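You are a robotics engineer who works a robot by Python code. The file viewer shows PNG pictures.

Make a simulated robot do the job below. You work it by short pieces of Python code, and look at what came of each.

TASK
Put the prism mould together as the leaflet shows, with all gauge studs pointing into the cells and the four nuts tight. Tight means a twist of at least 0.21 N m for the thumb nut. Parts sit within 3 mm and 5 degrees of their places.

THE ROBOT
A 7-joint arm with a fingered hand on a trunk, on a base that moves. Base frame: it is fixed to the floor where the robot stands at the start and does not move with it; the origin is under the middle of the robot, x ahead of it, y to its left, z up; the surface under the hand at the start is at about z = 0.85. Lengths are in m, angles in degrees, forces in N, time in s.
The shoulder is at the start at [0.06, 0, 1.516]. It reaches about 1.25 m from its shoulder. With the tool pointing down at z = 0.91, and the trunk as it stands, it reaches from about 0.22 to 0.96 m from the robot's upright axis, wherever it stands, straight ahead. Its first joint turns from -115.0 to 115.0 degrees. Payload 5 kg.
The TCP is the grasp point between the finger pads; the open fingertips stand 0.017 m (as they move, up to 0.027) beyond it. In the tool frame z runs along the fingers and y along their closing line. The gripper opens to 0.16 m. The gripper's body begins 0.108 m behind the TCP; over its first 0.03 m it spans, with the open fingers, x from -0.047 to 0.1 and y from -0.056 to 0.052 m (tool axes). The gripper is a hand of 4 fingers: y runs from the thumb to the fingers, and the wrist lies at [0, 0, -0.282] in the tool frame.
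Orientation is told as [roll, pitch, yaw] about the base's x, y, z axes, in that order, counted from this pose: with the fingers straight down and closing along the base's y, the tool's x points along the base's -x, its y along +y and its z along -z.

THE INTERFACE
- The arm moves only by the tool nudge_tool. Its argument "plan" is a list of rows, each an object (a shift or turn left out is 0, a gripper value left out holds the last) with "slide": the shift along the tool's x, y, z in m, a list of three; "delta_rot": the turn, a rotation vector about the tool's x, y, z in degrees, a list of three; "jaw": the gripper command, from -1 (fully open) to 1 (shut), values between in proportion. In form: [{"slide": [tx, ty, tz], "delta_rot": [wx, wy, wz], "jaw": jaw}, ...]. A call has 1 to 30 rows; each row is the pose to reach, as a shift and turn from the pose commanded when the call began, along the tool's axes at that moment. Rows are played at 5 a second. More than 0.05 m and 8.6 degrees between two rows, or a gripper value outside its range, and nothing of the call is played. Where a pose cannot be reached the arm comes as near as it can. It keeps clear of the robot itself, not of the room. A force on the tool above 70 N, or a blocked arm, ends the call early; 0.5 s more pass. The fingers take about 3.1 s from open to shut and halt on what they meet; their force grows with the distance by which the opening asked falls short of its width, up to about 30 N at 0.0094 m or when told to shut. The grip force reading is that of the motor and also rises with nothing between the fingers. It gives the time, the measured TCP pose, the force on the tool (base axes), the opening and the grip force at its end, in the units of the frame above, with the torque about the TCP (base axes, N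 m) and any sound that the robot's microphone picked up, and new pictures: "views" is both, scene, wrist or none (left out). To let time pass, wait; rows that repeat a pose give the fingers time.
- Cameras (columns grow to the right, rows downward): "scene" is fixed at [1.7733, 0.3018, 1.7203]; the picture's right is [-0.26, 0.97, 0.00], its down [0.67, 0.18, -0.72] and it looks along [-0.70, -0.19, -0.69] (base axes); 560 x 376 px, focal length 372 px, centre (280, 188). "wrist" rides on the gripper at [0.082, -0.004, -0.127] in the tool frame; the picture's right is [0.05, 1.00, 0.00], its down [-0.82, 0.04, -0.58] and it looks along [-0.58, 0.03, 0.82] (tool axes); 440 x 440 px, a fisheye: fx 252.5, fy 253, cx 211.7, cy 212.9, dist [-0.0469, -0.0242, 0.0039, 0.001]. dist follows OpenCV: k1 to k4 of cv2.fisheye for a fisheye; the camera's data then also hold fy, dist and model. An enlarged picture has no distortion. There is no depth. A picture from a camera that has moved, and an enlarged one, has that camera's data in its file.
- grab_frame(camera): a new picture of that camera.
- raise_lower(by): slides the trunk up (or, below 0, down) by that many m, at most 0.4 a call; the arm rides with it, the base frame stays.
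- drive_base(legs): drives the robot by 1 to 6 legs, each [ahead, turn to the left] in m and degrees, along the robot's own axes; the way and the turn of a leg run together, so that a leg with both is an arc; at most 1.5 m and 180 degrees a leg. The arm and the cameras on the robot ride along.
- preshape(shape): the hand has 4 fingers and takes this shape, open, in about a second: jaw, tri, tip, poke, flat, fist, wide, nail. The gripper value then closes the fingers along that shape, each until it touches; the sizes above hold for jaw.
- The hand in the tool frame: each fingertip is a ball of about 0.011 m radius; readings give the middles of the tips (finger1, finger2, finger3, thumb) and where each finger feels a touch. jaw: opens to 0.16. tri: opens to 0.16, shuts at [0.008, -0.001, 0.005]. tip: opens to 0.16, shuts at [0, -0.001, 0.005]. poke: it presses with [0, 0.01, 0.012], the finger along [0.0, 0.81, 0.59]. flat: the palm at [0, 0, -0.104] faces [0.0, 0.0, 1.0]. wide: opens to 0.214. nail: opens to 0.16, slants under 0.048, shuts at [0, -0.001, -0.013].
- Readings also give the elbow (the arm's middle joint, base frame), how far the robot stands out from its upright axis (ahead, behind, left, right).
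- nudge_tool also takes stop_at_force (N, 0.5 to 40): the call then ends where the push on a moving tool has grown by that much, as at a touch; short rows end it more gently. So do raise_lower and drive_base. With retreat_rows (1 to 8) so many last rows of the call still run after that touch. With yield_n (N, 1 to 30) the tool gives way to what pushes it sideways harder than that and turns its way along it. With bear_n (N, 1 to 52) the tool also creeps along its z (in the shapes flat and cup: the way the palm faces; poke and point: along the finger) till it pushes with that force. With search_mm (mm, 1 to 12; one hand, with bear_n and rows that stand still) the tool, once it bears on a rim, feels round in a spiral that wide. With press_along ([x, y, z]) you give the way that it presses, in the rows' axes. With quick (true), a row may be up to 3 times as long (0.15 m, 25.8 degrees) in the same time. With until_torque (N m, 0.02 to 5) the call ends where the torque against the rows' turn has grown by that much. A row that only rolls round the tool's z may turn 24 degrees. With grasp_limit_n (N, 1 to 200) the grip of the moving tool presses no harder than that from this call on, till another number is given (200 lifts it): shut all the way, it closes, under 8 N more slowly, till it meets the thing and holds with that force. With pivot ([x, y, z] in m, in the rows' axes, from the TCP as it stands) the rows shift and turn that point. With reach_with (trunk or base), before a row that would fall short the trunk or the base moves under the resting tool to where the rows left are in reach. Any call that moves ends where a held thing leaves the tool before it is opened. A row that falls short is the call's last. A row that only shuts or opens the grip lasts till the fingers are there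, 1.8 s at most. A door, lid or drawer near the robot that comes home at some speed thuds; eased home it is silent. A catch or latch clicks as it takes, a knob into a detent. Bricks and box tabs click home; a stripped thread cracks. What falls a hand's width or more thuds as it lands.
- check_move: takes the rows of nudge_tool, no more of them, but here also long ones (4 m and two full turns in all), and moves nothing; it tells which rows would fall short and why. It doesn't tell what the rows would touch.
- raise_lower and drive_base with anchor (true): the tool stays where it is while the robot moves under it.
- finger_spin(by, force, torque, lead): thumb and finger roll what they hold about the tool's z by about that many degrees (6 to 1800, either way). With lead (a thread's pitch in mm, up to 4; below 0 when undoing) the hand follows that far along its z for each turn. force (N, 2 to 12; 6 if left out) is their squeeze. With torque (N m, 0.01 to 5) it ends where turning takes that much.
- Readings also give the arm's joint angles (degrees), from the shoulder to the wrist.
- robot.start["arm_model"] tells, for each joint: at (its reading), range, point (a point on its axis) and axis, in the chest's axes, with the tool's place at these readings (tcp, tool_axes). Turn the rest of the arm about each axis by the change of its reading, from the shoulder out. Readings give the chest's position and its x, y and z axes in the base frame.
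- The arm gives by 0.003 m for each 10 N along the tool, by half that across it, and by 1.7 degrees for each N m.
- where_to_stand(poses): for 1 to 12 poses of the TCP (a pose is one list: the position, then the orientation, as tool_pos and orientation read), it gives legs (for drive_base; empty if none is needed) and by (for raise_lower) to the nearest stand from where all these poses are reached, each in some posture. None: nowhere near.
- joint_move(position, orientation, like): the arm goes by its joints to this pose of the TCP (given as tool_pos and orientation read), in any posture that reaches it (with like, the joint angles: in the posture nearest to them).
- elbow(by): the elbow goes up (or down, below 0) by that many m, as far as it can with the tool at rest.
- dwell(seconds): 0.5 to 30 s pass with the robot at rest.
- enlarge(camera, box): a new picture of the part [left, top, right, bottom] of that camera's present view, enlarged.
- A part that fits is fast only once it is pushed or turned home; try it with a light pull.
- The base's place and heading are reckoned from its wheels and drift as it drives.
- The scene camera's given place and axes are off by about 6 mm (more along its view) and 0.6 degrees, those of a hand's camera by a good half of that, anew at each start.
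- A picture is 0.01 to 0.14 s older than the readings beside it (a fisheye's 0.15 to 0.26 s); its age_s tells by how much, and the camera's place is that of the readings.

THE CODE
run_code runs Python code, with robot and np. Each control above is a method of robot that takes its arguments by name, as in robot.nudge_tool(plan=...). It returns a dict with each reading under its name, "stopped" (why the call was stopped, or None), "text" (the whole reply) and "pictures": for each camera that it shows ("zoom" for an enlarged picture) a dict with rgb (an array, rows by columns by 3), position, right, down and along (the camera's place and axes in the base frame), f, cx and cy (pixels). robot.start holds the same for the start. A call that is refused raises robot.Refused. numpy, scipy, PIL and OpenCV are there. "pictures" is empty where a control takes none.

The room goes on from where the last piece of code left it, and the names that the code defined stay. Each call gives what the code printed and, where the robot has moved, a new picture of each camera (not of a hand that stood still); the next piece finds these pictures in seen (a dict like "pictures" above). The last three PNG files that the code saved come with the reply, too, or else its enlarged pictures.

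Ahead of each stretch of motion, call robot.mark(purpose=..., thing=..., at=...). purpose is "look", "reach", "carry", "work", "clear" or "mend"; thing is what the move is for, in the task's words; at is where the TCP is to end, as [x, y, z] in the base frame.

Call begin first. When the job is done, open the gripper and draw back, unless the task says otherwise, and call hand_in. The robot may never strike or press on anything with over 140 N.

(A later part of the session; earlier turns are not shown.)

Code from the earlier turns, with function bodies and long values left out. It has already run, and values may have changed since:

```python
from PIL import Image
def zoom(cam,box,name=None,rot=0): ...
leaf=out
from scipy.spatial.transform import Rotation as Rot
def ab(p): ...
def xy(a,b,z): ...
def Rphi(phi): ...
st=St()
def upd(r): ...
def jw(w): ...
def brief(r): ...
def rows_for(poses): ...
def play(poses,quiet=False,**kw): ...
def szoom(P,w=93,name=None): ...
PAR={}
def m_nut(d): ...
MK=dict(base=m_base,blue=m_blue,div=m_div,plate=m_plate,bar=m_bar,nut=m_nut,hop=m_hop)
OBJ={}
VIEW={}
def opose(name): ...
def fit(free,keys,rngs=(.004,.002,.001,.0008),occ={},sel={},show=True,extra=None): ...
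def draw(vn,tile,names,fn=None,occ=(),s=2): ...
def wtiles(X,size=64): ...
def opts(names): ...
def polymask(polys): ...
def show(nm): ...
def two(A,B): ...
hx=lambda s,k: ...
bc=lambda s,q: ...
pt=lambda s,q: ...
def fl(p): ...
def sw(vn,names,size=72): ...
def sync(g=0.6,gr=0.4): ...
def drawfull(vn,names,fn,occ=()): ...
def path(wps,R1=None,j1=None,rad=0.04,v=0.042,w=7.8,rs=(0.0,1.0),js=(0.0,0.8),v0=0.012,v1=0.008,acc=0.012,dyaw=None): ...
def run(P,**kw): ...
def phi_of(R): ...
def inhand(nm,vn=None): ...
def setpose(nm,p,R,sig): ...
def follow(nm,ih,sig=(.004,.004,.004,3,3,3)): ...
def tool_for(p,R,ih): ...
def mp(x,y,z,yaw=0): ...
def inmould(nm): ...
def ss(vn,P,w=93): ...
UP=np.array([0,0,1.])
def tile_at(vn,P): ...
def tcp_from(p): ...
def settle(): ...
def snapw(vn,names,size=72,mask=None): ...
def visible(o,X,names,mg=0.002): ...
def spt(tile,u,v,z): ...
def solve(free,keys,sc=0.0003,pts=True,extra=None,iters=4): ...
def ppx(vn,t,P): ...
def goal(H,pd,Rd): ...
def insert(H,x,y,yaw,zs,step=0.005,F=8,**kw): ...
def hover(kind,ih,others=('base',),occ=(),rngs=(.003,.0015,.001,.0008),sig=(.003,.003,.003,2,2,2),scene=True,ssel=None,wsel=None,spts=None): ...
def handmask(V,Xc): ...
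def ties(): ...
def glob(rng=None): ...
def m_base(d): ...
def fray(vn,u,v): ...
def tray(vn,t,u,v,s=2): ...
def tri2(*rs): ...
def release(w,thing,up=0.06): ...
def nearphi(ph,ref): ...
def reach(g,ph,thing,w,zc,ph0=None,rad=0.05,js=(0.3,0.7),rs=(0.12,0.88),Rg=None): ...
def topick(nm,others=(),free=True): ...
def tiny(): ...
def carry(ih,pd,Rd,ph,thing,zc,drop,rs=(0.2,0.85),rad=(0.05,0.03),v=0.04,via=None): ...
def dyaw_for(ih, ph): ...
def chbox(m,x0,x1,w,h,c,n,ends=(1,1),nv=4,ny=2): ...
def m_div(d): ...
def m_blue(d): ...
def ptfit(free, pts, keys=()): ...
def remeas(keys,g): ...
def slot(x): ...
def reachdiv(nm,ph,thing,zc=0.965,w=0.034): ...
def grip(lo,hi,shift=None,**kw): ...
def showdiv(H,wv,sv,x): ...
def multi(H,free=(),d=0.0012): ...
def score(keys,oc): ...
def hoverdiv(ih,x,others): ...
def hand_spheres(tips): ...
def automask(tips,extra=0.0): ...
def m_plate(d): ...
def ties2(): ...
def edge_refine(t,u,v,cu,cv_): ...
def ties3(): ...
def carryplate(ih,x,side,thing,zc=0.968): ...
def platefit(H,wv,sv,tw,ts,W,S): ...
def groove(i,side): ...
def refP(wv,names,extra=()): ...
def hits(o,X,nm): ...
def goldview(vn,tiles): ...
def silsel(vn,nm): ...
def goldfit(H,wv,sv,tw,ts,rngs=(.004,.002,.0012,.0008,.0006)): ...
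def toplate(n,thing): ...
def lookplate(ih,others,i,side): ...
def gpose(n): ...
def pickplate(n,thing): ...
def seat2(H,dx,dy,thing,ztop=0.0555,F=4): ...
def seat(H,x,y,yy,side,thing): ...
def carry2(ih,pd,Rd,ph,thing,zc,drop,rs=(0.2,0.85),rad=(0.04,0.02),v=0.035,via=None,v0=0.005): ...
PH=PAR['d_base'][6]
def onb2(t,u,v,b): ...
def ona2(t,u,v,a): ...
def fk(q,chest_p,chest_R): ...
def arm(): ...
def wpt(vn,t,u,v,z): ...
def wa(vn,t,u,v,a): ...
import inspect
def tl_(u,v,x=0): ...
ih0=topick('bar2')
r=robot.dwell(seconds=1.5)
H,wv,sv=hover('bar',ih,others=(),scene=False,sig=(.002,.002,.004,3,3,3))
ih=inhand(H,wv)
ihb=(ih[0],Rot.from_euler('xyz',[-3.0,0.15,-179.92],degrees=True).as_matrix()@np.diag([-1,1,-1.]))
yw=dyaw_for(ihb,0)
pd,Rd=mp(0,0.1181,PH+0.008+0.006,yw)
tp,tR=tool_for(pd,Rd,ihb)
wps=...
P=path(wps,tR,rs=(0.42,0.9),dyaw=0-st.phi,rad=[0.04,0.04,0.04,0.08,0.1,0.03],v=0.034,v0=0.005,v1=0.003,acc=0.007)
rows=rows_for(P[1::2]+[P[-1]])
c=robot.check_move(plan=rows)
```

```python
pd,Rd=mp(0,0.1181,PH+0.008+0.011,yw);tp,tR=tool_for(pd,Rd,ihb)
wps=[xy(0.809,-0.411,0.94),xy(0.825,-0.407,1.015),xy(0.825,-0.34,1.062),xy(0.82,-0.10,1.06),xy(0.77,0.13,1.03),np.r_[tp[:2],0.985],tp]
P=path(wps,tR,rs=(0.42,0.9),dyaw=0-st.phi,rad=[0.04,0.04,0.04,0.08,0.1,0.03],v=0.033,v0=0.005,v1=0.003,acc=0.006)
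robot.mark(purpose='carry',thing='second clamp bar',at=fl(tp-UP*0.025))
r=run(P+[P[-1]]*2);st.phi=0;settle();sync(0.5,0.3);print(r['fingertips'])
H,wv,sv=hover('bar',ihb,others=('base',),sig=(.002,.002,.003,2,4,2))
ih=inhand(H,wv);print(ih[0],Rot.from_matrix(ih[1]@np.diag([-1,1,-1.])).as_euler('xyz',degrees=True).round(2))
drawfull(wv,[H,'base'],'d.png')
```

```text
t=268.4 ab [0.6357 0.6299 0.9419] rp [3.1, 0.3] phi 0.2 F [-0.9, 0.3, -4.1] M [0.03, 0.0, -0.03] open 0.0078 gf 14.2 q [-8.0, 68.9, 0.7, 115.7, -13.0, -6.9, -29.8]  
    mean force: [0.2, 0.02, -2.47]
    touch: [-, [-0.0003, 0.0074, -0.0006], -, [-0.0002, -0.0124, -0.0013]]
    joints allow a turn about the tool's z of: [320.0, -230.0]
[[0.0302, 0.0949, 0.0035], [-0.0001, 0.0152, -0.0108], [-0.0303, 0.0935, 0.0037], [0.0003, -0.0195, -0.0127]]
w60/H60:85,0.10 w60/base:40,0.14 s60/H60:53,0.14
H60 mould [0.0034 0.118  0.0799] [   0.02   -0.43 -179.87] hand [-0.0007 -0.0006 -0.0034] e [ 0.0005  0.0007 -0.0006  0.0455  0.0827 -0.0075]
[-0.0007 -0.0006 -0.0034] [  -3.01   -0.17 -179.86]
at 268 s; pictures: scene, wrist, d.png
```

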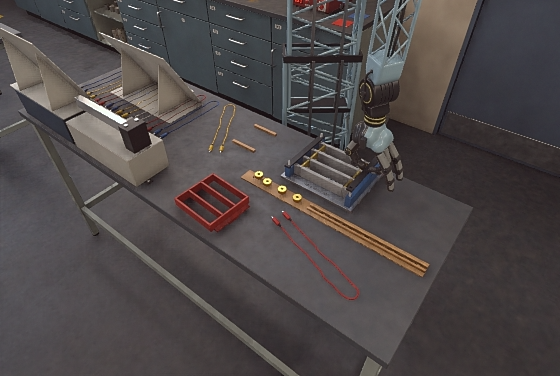

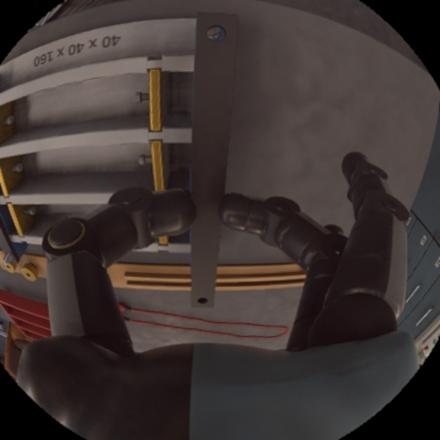

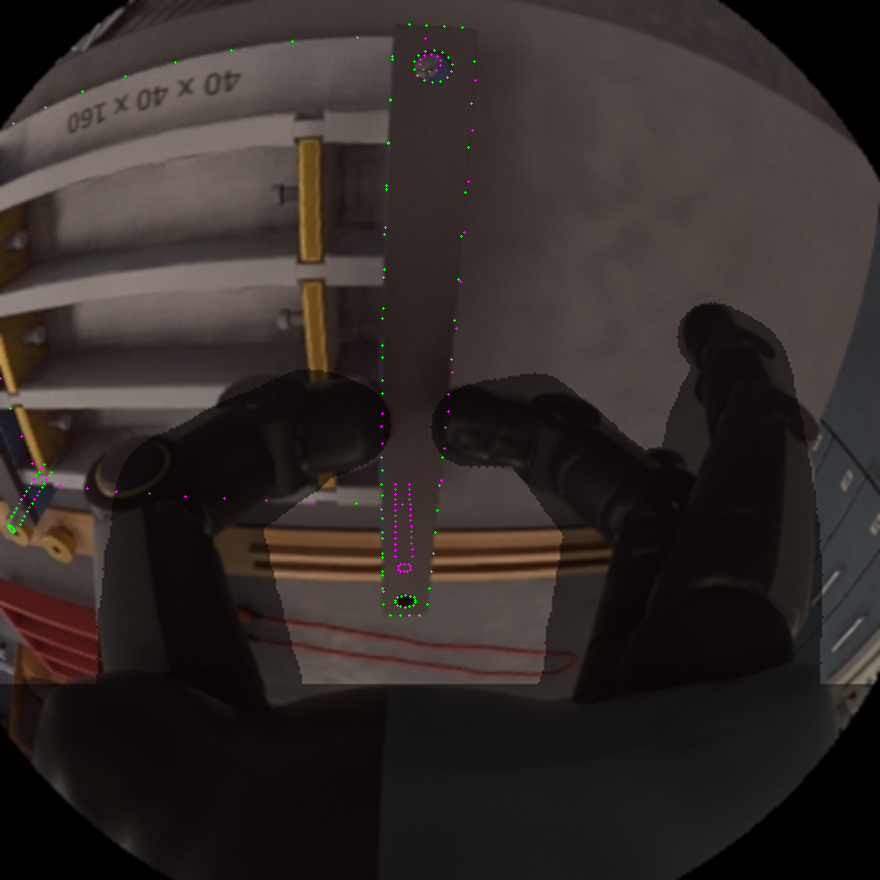

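```python
pn,_=mp(-0.1,0.1181,PH);pf,_=mp(0.1,0.1181,PH)
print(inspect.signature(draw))
V=VIEW[wv]
def tidx(vn,P):
    t=tile_at(vn,P);return t if not isinstance(t,dict) else [i for i,x in enumerate(VIEW[vn]['tiles']) if x is t][0]
def dr(vn,P,names,fn):
    t=tile_at(vn,P)
    try: draw(vn,t,names,fn)
    except Exception as e: draw(vn,tidx(vn,P),names,fn)
dr(wv,pn,[H,'base'],'a.png');dr(sv,pf,[H,'base'],'b.png');dr(sv,pn,[H,'base'],'c.png')
```

```text
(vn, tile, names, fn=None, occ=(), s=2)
at 268 s; pictures: a.png, b.png, c.png
```

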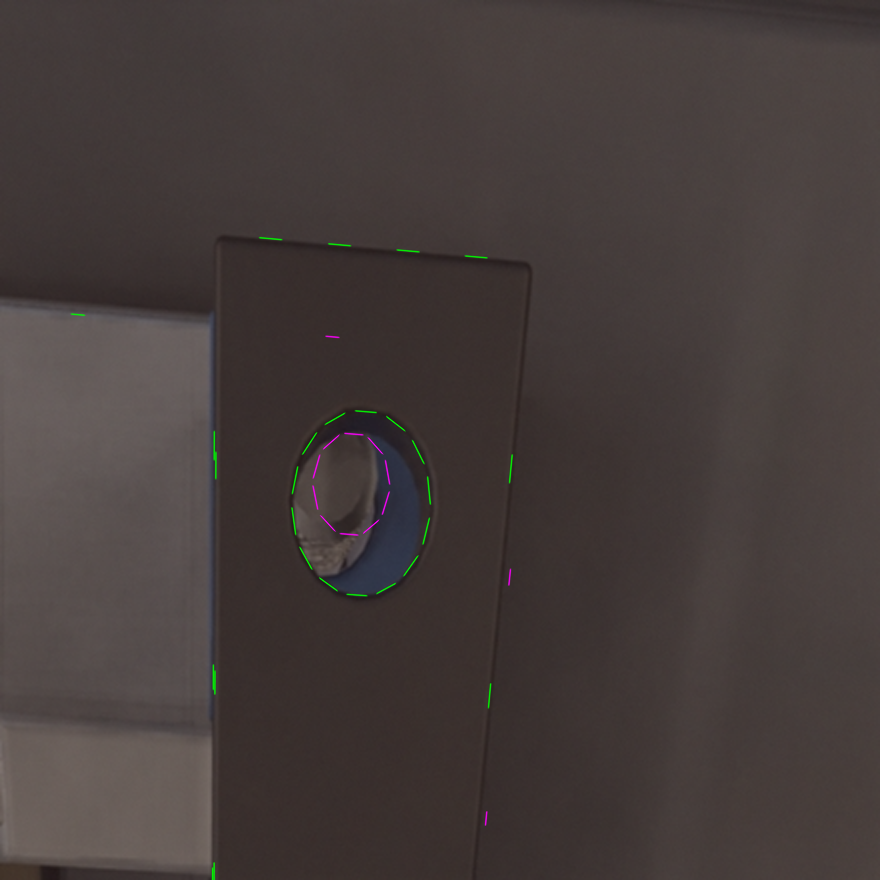

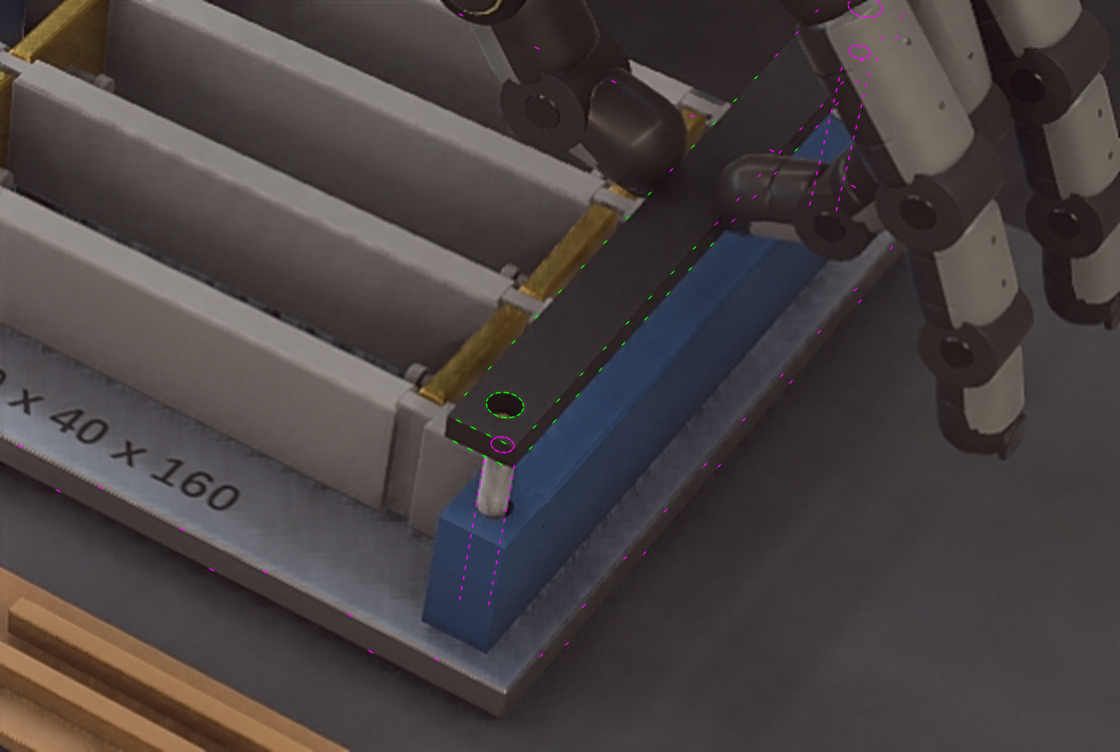

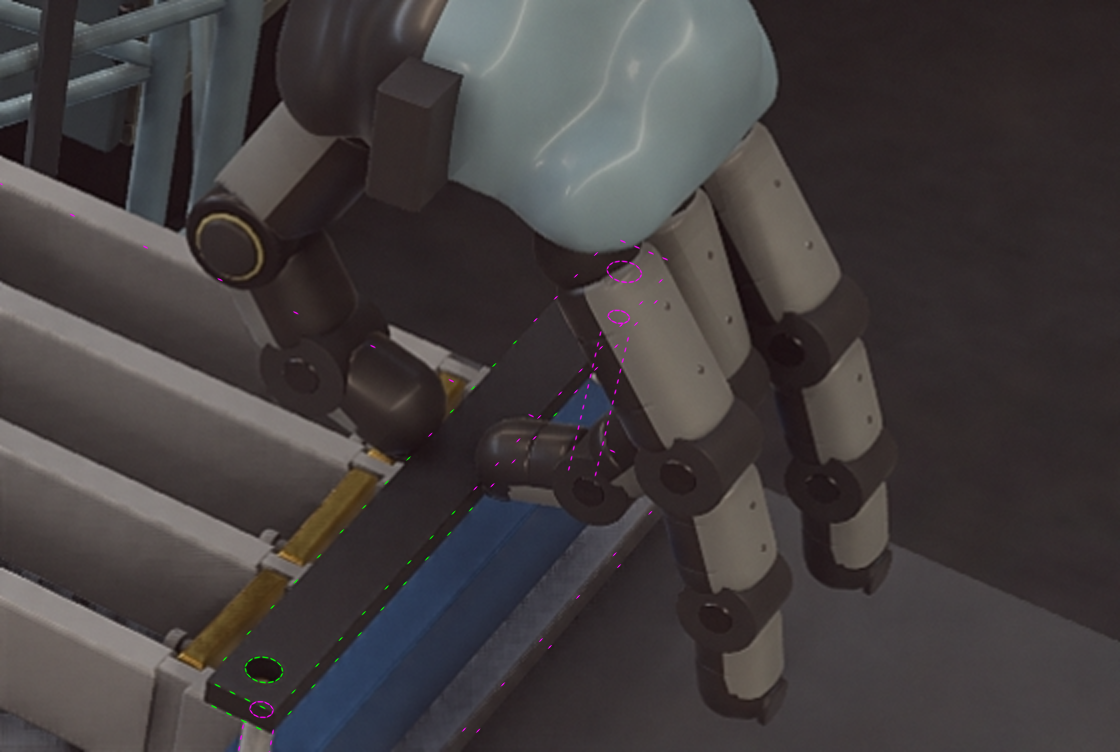

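```python
pb,Rb=opose('base')
def inm(P): return Rb.T@(P-pb)
t=tile_at(wv,pn)
o,d=tray(wv,t,338,476);z=(pb+Rb@[0,0,PH])[2];print('near post seen',inm(o+d*(z-o[2])/d[2]))
pH,RH=opose(H)
for s in (1,-1): print('hole',inm(pH+RH@[s*0.1,0,0]))
t2=tile_at(sv,pf)
im=t2['rgb'];u,v=ppx(sv,t2,pb+Rb@[0.1,0.1181,0.048]);print(u,v)
for dv in (-10,0,8):
    row=im[int((v+dv)/2),int(u/2)-14:int(u/2)+15].astype(int);print(dv,row.sum(1))
print(ppx(sv,t2,pb+Rb@[0.1,0.1191,0.048])-[u,v],ppx(sv,t2,pb+Rb@[0.101,0.1181,0.048])-[u,v])
c=t['rgb'][190:320,120:250];c=np.clip((c/255.)**0.6*400,0,255).astype(np.uint8)
Image.fromarray(c).resize((780,780),Image.BICUBIC).save('a.png')
```

```text
near post seen [-0.1004  0.117   0.0625]
hole [-0.0966  0.1178  0.0807]
hole [0.1034 0.1182 0.0792]
494.9671973956694 484.81289872671954
-10 [216 201 214 218 229 206 192 271 450 413 367 336 320 315 311 321 335 344 330 329 311 290 305 242 176 187 195 197 192]
0 [202 193 194 201 199 181 218 447 425 395 366 351 330 317 316 330 348 338 337 326 318 319 304 169 179 183 192 211 200]
8 [201 200 196 202 190 201 436 416 382 364 358 347 348 341 348 362 357 343 339 335 319 313 168 180 195 197 197 205 198]
[3.3961 1.6592] [-1.9525  2.1621]
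at 268 s; pictures: a.png
```

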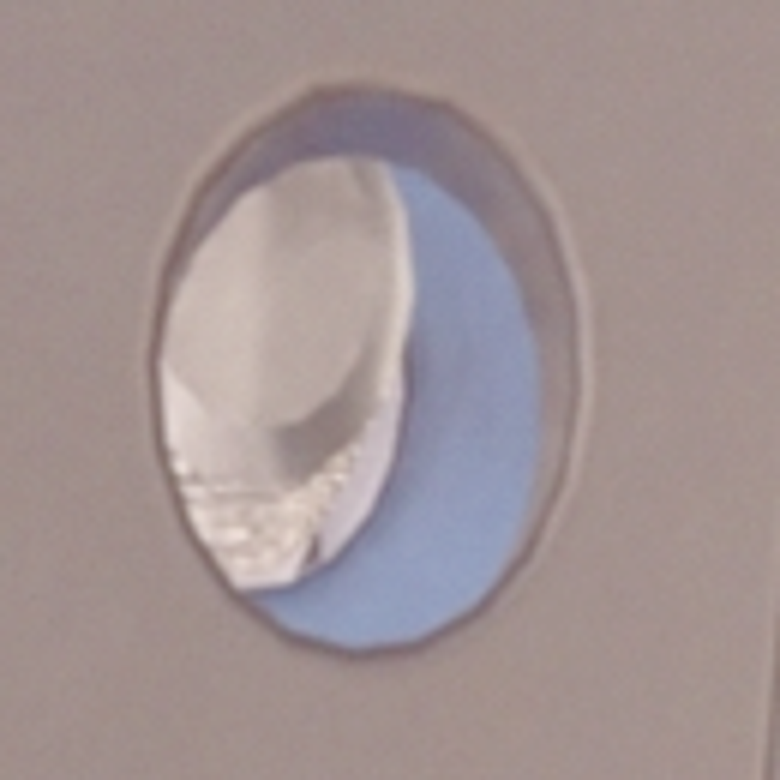

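```python
print(PAR['d_base'])
from PIL import ImageDraw
outs=[]
for dx,dy in ((-0.0004,-0.0011),(-0.0004,-0.0016)):
    I=Image.fromarray(c).resize((780,780),Image.BICUBIC);D=ImageDraw.Draw(I)
    for rr,zz,col in ((0.0026,PH,'red'),(0.0039,PH-0.002,'lime'),(0.0039,PH-0.012,'yellow'),(0.0039,0.04,'blue')):
        for a_ in np.linspace(0,2*np.pi,40):
            u,v=ppx(wv,t,pb+Rb@[-0.1+dx+rr*np.cos(a_),0.1181+dy+rr*np.sin(a_),zz]);x,y=(u-240+.5)*3,(v-380+.5)*3
            D.ellipse([x-2,y-2,x+2,y+2],fill=col)
    outs.append(np.array(I))
Image.fromarray(np.hstack(outs)).save('a.png')
```

```text
[0.1197 0.1399 0.0134 0.1    0.118  0.0038 0.0625]
at 268 s; pictures: a.png
```

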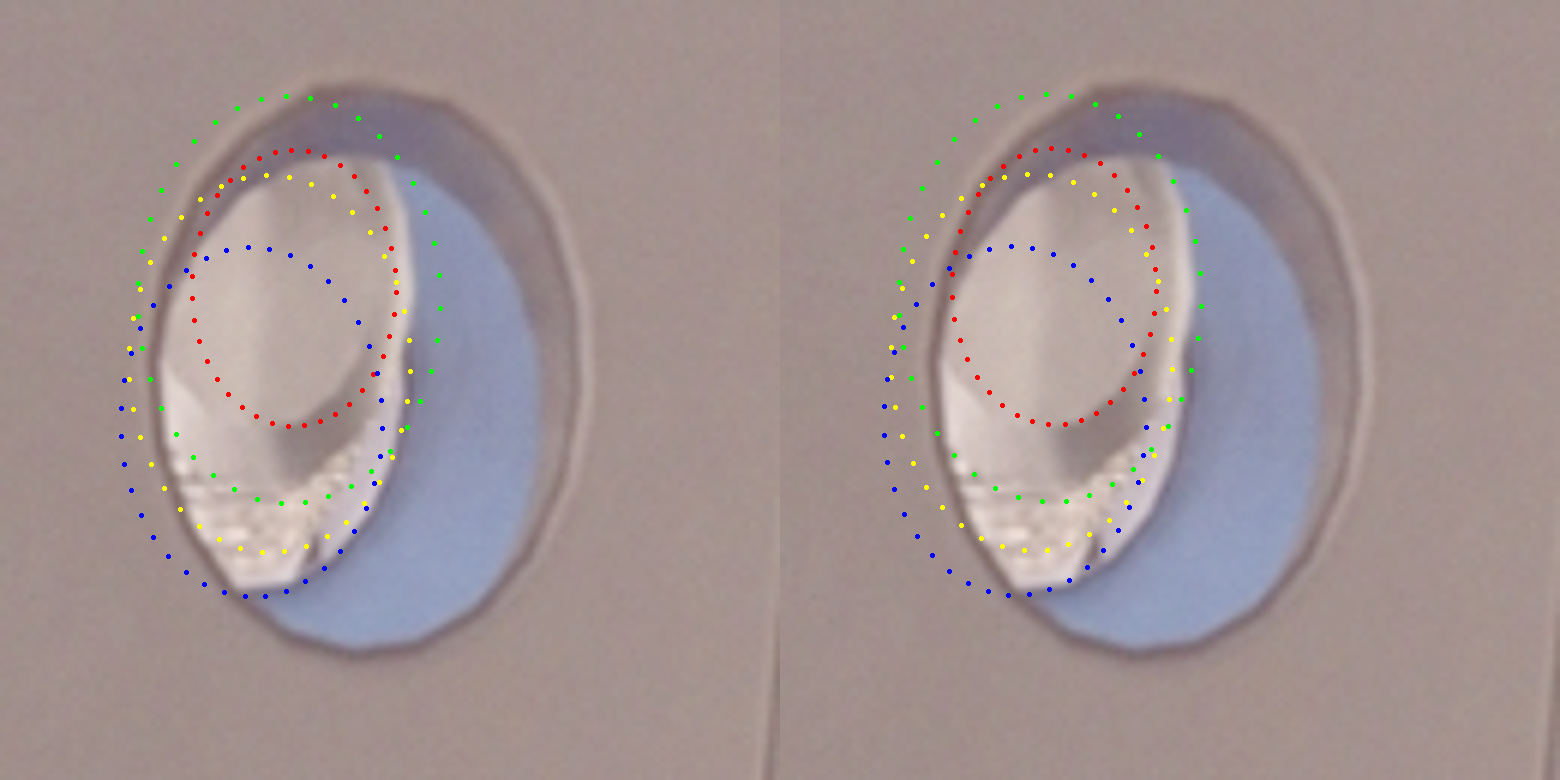

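```python
r=insert(H,-0.0003,0.1174,yw+0.43,[0.077,0.0745,0.073,0.047],step=0.004,F=4)
print(r['fingertips'])
H2,wv2,sv2=hover('bar',ih,others=('base',),sig=(.002,.002,.003,2,4,2))
dr(wv2,pn,[H2,'base'],'a.png');dr(sv2,pf,[H2,'base'],'b.png')
```

```text
t=271.4 ab [0.6322 0.6295 0.9089] rp [3.1, 0.3] phi 0.2 F [0.0, -0.5, -2.5] M [-0.02, 0.0, -0.04] open 0.0078 gf 14.1 q [-8.8, 72.7, 0.3, 113.3, -12.7, -8.4, -29.6] STOP stopped in row 10: the force on the tool changed by as much as was asked; the commanded pose now lies on the row's line, as far along as the tool got
    touch: [-, [0.0003, 0.0078, -0.001], -, [-0.0002, -0.0114, -0.0005]]
    joints allow a turn about the tool's z of: [320.0, -230.0]
    stopped in row 10: the force on the tool changed by as much as was asked; the commanded pose now lies on the row's line, as far along as the tool got
part top now at 0.048278510640967554
[[0.0302, 0.0949, 0.0035], [-0.0001, 0.0154, -0.011], [-0.0303, 0.0935, 0.0037], [0.0003, -0.0195, -0.0127]]
w61/H61:69,0.13 w61/base:76,0.22 s61/H61:53,0.16
H61 mould [-0.0002  0.1181  0.0493] [ -1.87  -0.4  179.84] hand [-0.0007 -0.0008 -0.0044] e [ 0.     -0.0001 -0.0005  0.0744  0.089  -0.0973]
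at 271 s; pictures: scene, wrist, a.png, b.png
```

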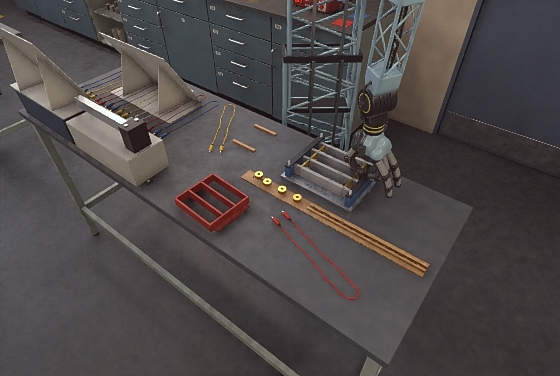

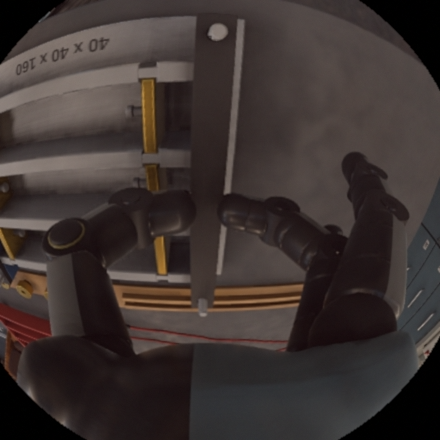

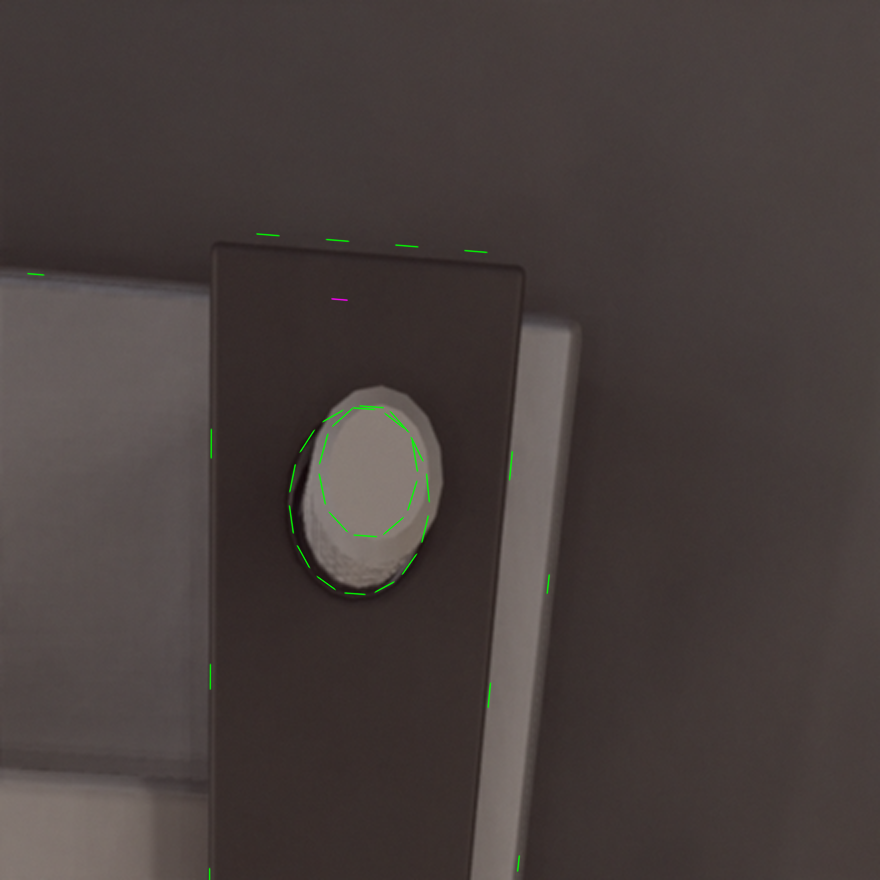

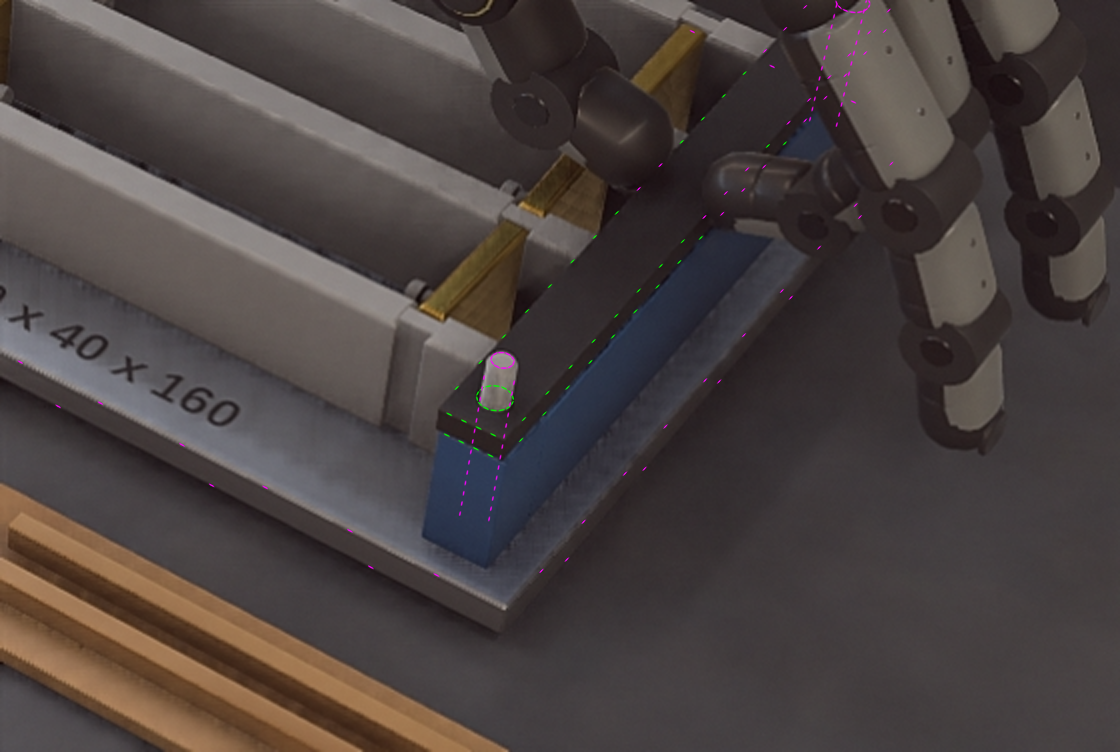

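```python
for nm in ('n0','n1','n2','n3'): show(nm)
szoom(xy(0.812,0.34,0.868),60,'a.png');szoom(xy(0.812,0.455,0.868),60,'b.png')
Image.fromarray(leaf).save('c.png') if isinstance(leaf,np.ndarray) else leaf.save('c.png')
print(MK['nut'] if 'nut' in MK else None); print(m_nut())
```

```text
n0 ab [0.8024 0.3154 0.8758] rp [-0.   -0.01] phi 22.50
n1 ab [0.813  0.3616 0.8757] rp [-0.   -0.01] phi 22.50
n2 ab [0.812  0.4234 0.8758] rp [-0.   -0.01] phi 22.50
n3 ab [0.813  0.4857 0.8757] rp [ 0. -0.] phi 22.50
<function m_nut at 0x7f7aa7739bc0>
Traceback (most recent call last):
  File "code124", line 4, in <module>
    print(MK['nut'] if 'nut' in MK else None); print(m_nut())
                                                     ~~~~~^^
TypeError: m_nut() missing 1 required positional argument: 'd'
at 271 s; pictures: a.png, b.png, c.png
```

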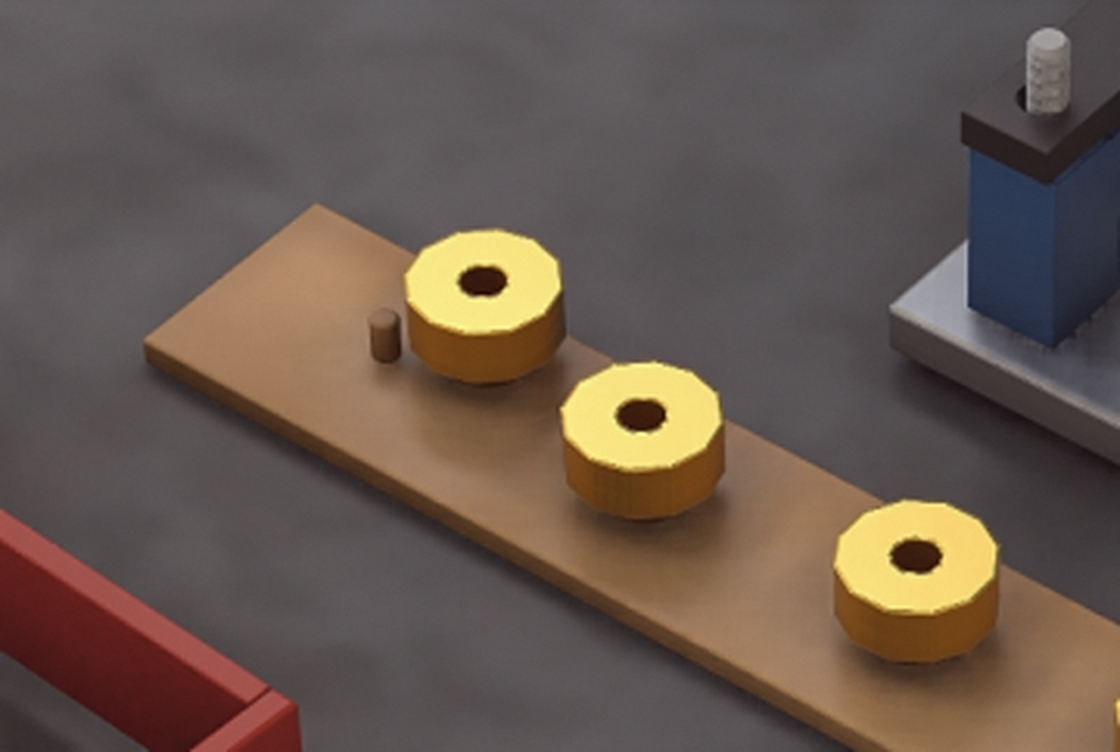

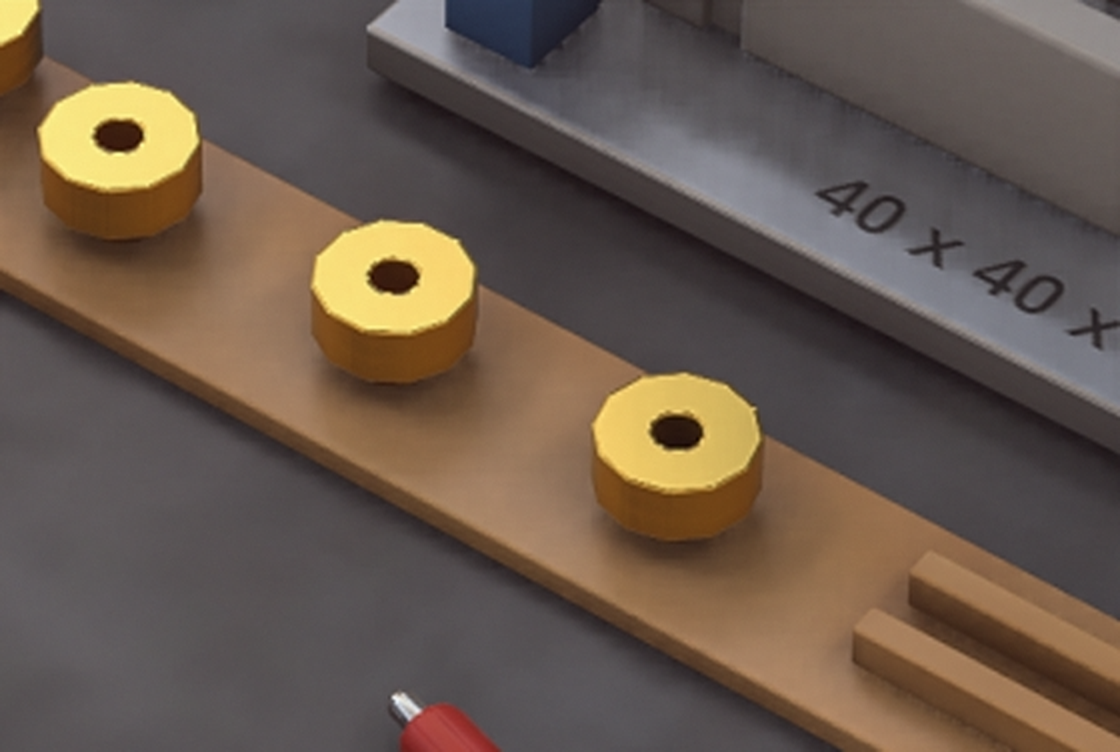

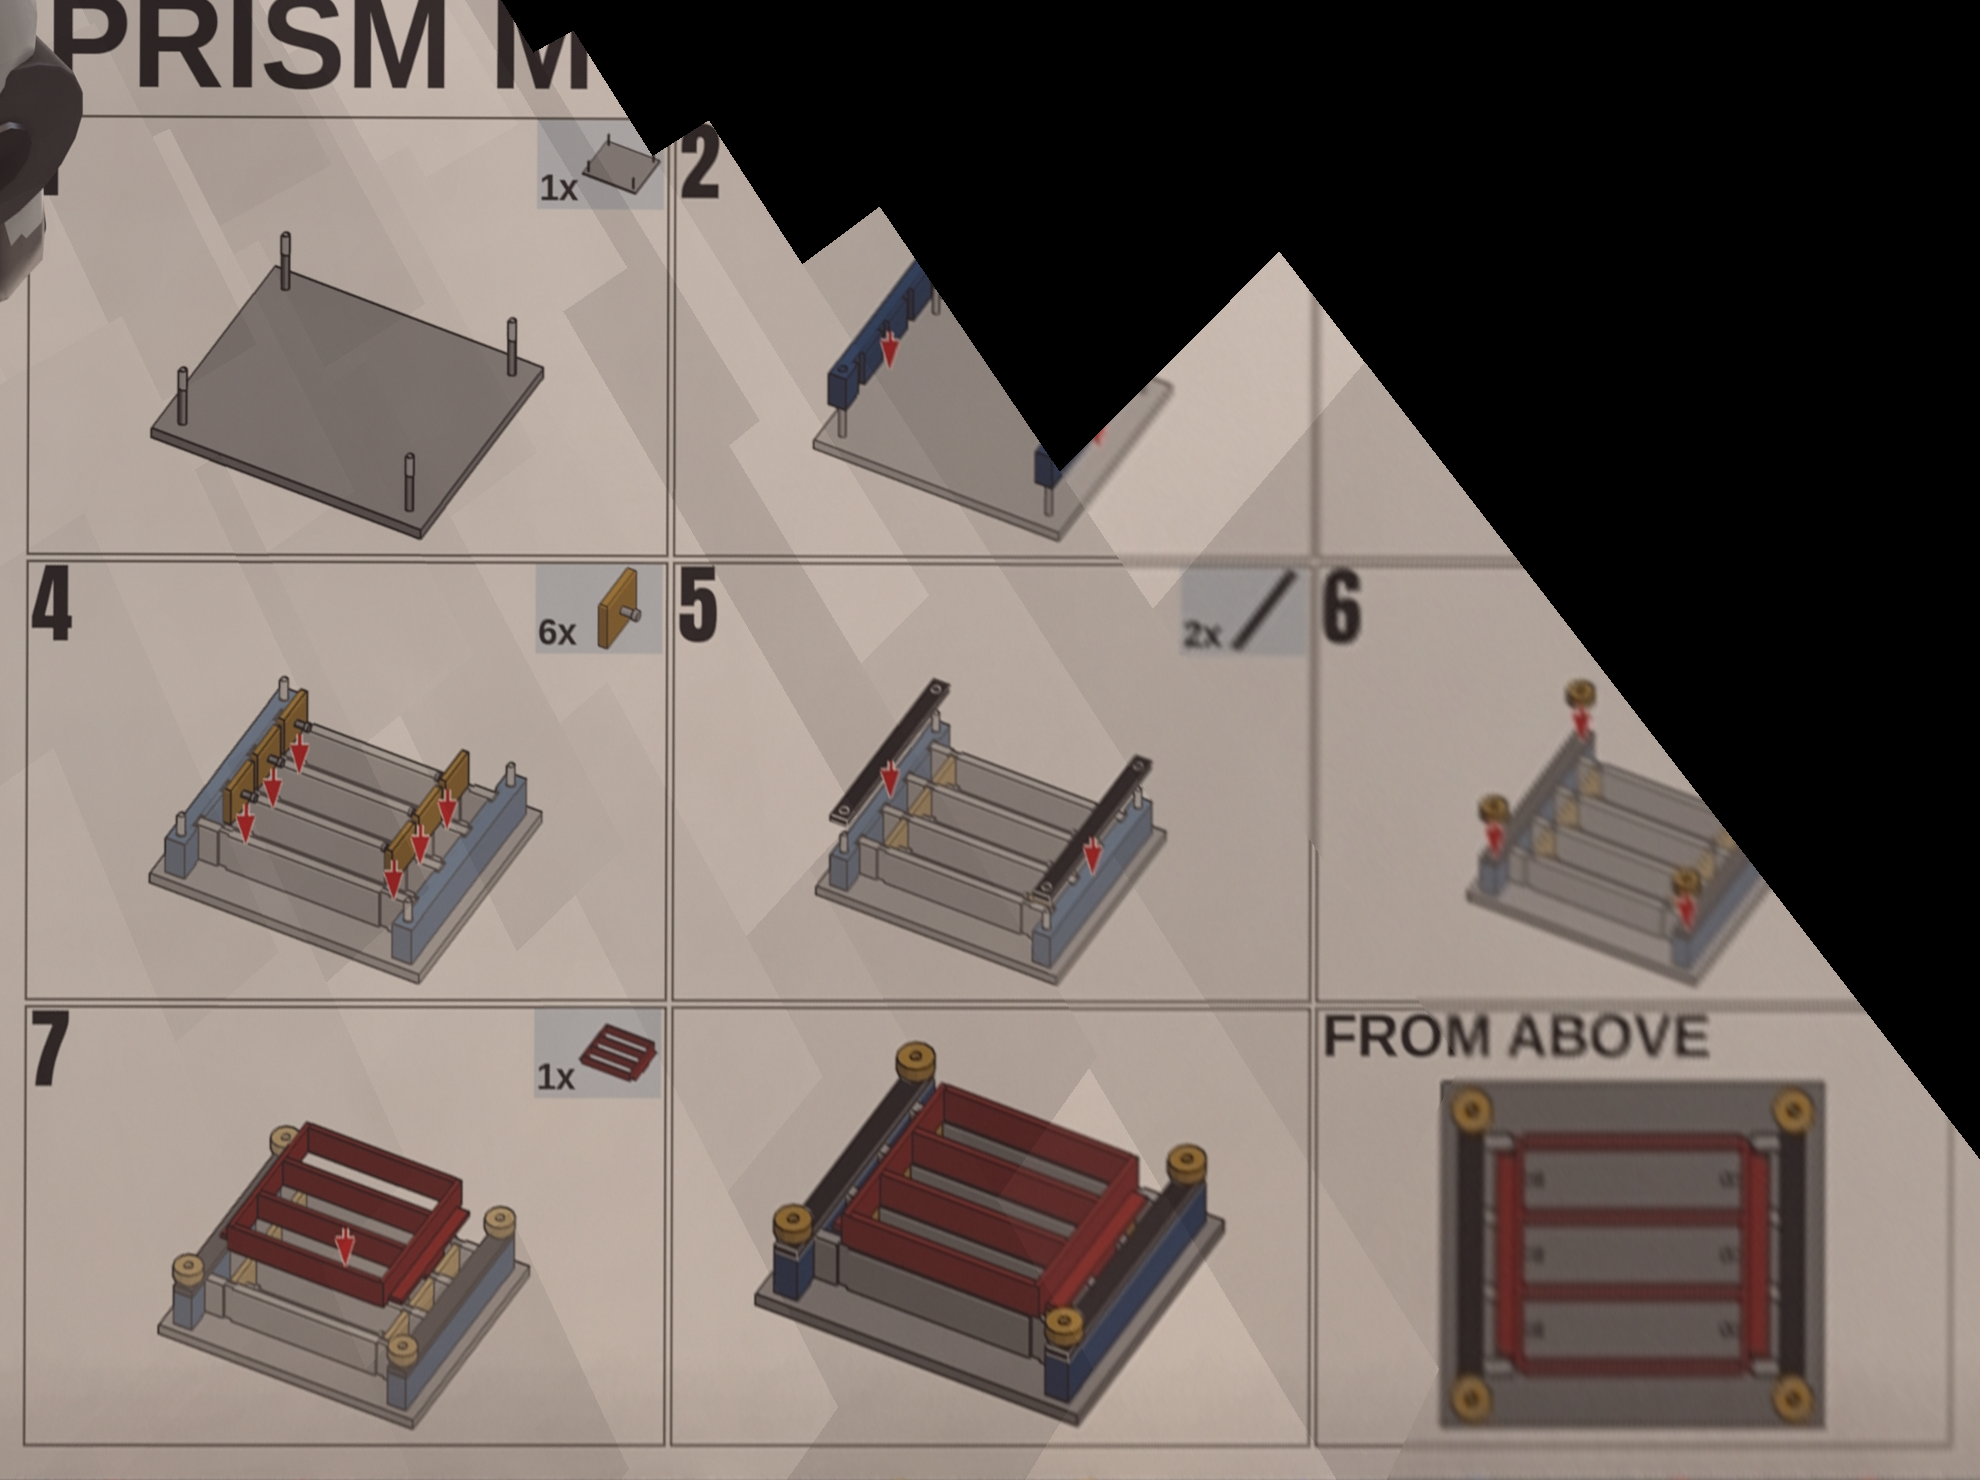

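```python
OBJ['K2']='bar';setpose('K2',*mp(0,0.1181,0.048,0),(.0005,.0005,.0005,.2,.2,.3))
r=release(0.030,'second clamp bar');print(r['fingertips'],r['wrist_force'])
pn3,_=opose('n3')
mid=xy(0.745,0.545,0.975)
robot.mark(purpose='reach',thing='thumb nut',at=fl(pn3))
r=run(path([np.r_[st.cp[:2],0.965],mid],Rphi(0),rad=0.04,v0=0.008,v1=0.012))
r=robot.preshape(shape='tip');upd(r);st.jaw=-1
g=pn3+UP*0.022+Rphi(0)@[0,0.001,0]
P=path([np.r_[g[:2],0.965],g],Rphi(0),jw(0.038),rad=0.04,v=0.014,v0=0.012,v1=0.004,js=(0,0.12))
print(len(P));r=run(P+[P[-1]]*2,grasp_limit_n=8);st.phi=0;settle();sync(0.5,0.3);print(r['fingertips'])
ih=topick('n3',('n2',));wv=st.pk[0];dr(wv,pn3,['n3','n2'],'a.png')
```

```text
[[0.0295, 0.1239, -0.0154], [0.0002, 0.0252, -0.0112], [-0.0303, 0.1216, -0.012], [-0.0005, -0.0275, -0.0146]] [-0.2, -0.4, 1.0]
t=275.0 ab [0.7446 0.5443 0.9764] rp [0.1, 0.1] phi 0.4 F [-0.3, -0.6, -0.2] M [0.03, -0.01, 0.0] open 0.0298 gf 0.0 q [5.9, 65.1, 0.6, 113.8, -21.0, 1.3, -35.8]  
    joints allow a turn about the tool's z of: [360.0, -280.0]
11
t=279.0 ab [0.8129 0.4863 0.8988] rp [0.0, 0.0] phi 0.4 F [0.3, 0.2, 0.3] M [-0.01, -0.02, -0.03] open 0.0386 gf 0.0 q [15.3, 74.4, 1.1, 103.4, -25.6, 2.4, -40.6]  
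    mean force: [-0.1, 0.39, -0.02]
    joints allow a turn about the tool's z of: [310.0, -180.0]
[[0.0295, 0.123, -0.0128], [-0.0004, 0.0287, 0.0055], [-0.0298, 0.1208, -0.0108], [0.0001, -0.0317, 0.0042]]
w62/n3:38,0.09 w62/n2:30,0.08
e [ 0.0006  0.0003  0.0001 -0.0043  0.0418 -0.0888] in hand [-0.0008 -0.0004  0.0237] [  0.04  -0.1  -22.22]
at 279 s; pictures: scene, wrist, a.png
```

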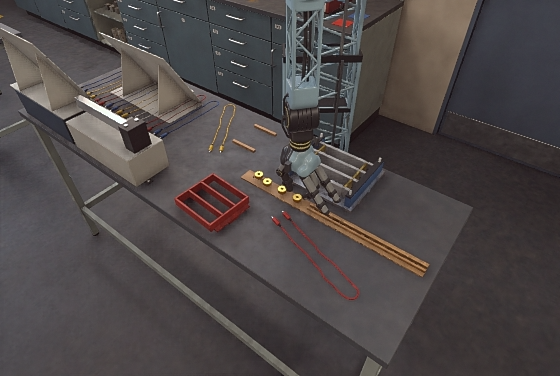

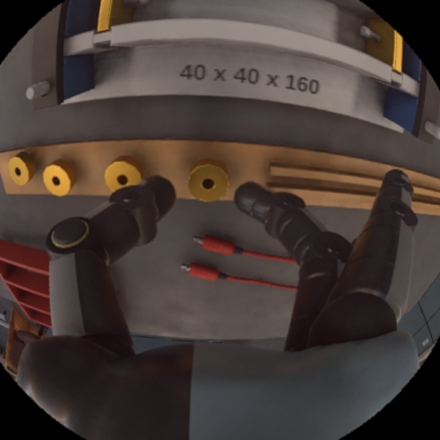

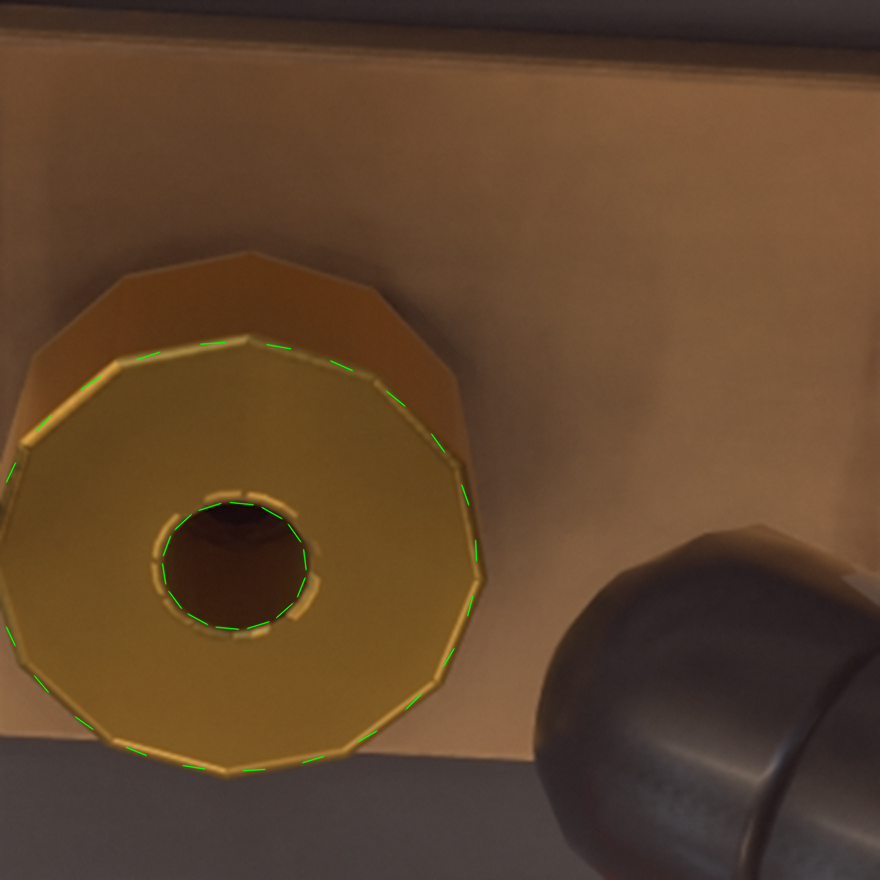

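```python
def down_grip(ih,tgt=(0,-0.0008,0.0006),lim=8):
    d=st.R@(ih[0]-np.array(tgt));g=st.cp+d
    P=[(st.cp+d*np.array([a,a,b]),st.cR,None) for a,b in ((0.7,0.25),(1,0.6),(1,0.88),(1,1))]
    r=play(P+[(g,st.cR,1.0)],quiet=True,grasp_limit_n=lim)
    for i in range(3):
        if r['gripper_force']>0.7*lim: break
        r=play([(st.cp,st.cR,1.0)]*2,quiet=True)
    brief(r);print(r['fingertips']);settle()
    return r
r=down_grip(ih)
ih=topick('n3');wv=st.pk[0];dr(wv,pn3,['n3'],'a.png')
```

```text
t=281.6 ab [0.814  0.4876 0.8751] rp [0.0, 0.0] phi 0.4 F [-0.3, -1.3, -0.8] M [0.02, 0.01, -0.03] open 0.0268 gf 8.1 q [15.2, 77.1, 1.0, 101.0, -25.6, 2.1, -40.5]  
    touch: [-, [-0.0003, 0.0138, 0.0063], -, [0.0001, -0.016, 0.004]]
    joints allow a turn about the tool's z of: [310.0, -180.0]
[[0.03, 0.1123, -0.0042], [0.0, 0.0221, 0.0068], [-0.03, 0.1121, -0.005], [0.0004, -0.0255, 0.004]]
w63/n3:31,0.10
e [-0.0003 -0.0021  0.0003  0.0021 -0.0069  0.0016] in hand [ 0.0011 -0.0001 -0.001 ] [ -0.08   0.04 -22.23]
at 282 s; pictures: scene, wrist, a.png
```

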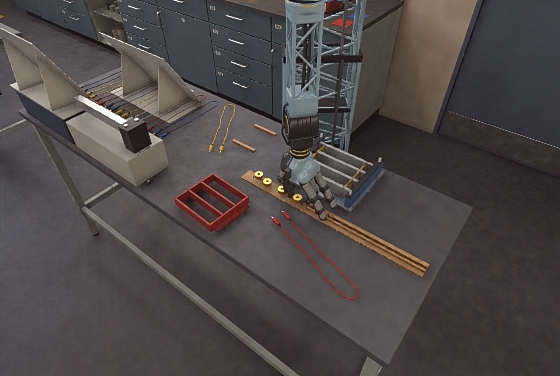

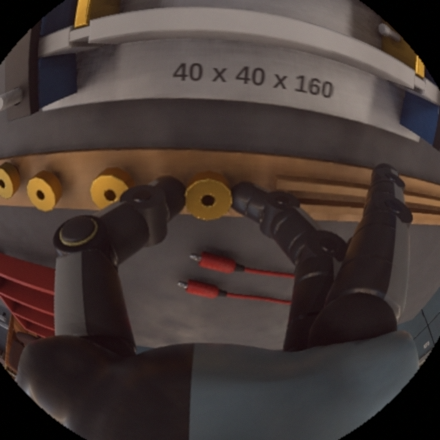

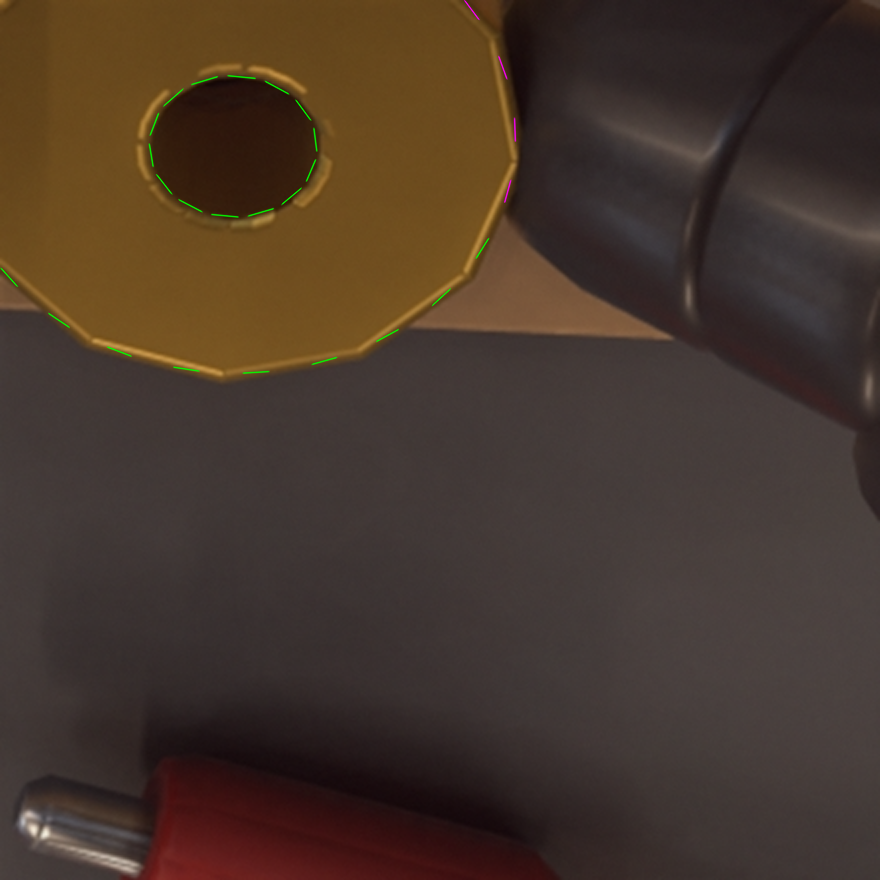

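```python
def nut_carry(ih,sx,sy,ph=0,zc=0.985,gap=0.047,v=0.03):
    pd,_=mp(sx*0.1,sy*0.1181,PH+gap);tR=Rphi(ph);tp=pd-tR@ih[0]
    robot.mark(purpose='carry',thing='thumb nut',at=fl(tp-UP*(gap-0.012)))
    zc=max(zc,tp[2]+0.004)
    P=path([np.r_[st.cp[:2],zc],np.r_[tp[:2],zc],tp],tR,rs=(0.2,0.85),dyaw=ph-st.phi,rad=[0.06,0.004],v=v,v0=0.005,v1=0.003,acc=0.008)
    return P
P=nut_carry(ih,1,1,zc=0.975)
for p,R,j in P: print(ab(p))
r=run(P+[P[-1]]*2);settle();sync(0.5,0.3);print(r['fingertips'])
ihn=(ih[0],np.diag([-1,1,-1.]))
H,wv,sv=hover('nut',ihn,others=('base','K2'),sig=(.002,.002,.002,3,3,1),spts=[mp(0.1,0.1181,PH+0.02)[0]])
pf,_=mp(0.1,0.1181,PH)
drawfull(wv,[H,'base','K2'],'a.png');dr(wv,pf,[H,'base','K2'],'b.png');dr(sv,pf,[H,'base','K2'],'c.png')
```

```text
[0.8132 0.4866 0.8844]
[0.8132 0.4866 0.9013]
[0.813  0.4869 0.9262]
[0.8088 0.4945 0.9545]
[0.7976 0.5146 0.9727]
[0.7833 0.5403 0.9771]
[0.7688 0.5665 0.9771]
[0.7546 0.5921 0.9771]
[0.7435 0.6121 0.9771]
[0.7362 0.6252 0.9771]
[0.734  0.6291 0.9731]
t=284.4 ab [0.7344 0.6296 0.9749] rp [0.0, 0.0] phi 0.4 F [0.1, 1.1, -1.0] M [-0.01, -0.02, -0.03] open 0.0254 gf 8.4 q [-0.4, 66.3, 2.3, 107.6, -18.8, 6.5, -31.1]  
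    mean force: [-0.33, 0.29, -0.69]
    touch: [-, [-0.0006, 0.0143, 0.006], -, [0.0004, -0.0158, 0.0042]]
    joints allow a turn about the tool's z of: [290.0, -190.0]
[[0.03, 0.1042, 0.0006], [0.0002, 0.0232, 0.0064], [-0.0301, 0.0945, 0.0042], [0.0004, -0.0255, 0.004]]
w64/H64:32,0.14 w64/base:54,0.09 w64/K2:38,0.13 s64/H64:29,0.12
H64 mould [0.1008 0.1191 0.1083] [-1.26  0.28  0.26] hand [ 0.0007  0.0001 -0.0003] e [-0.0001  0.0002 -0.0002  0.0765  0.0032  0.0253]
at 284 s; pictures: scene, wrist, a.png, b.png, c.png
```

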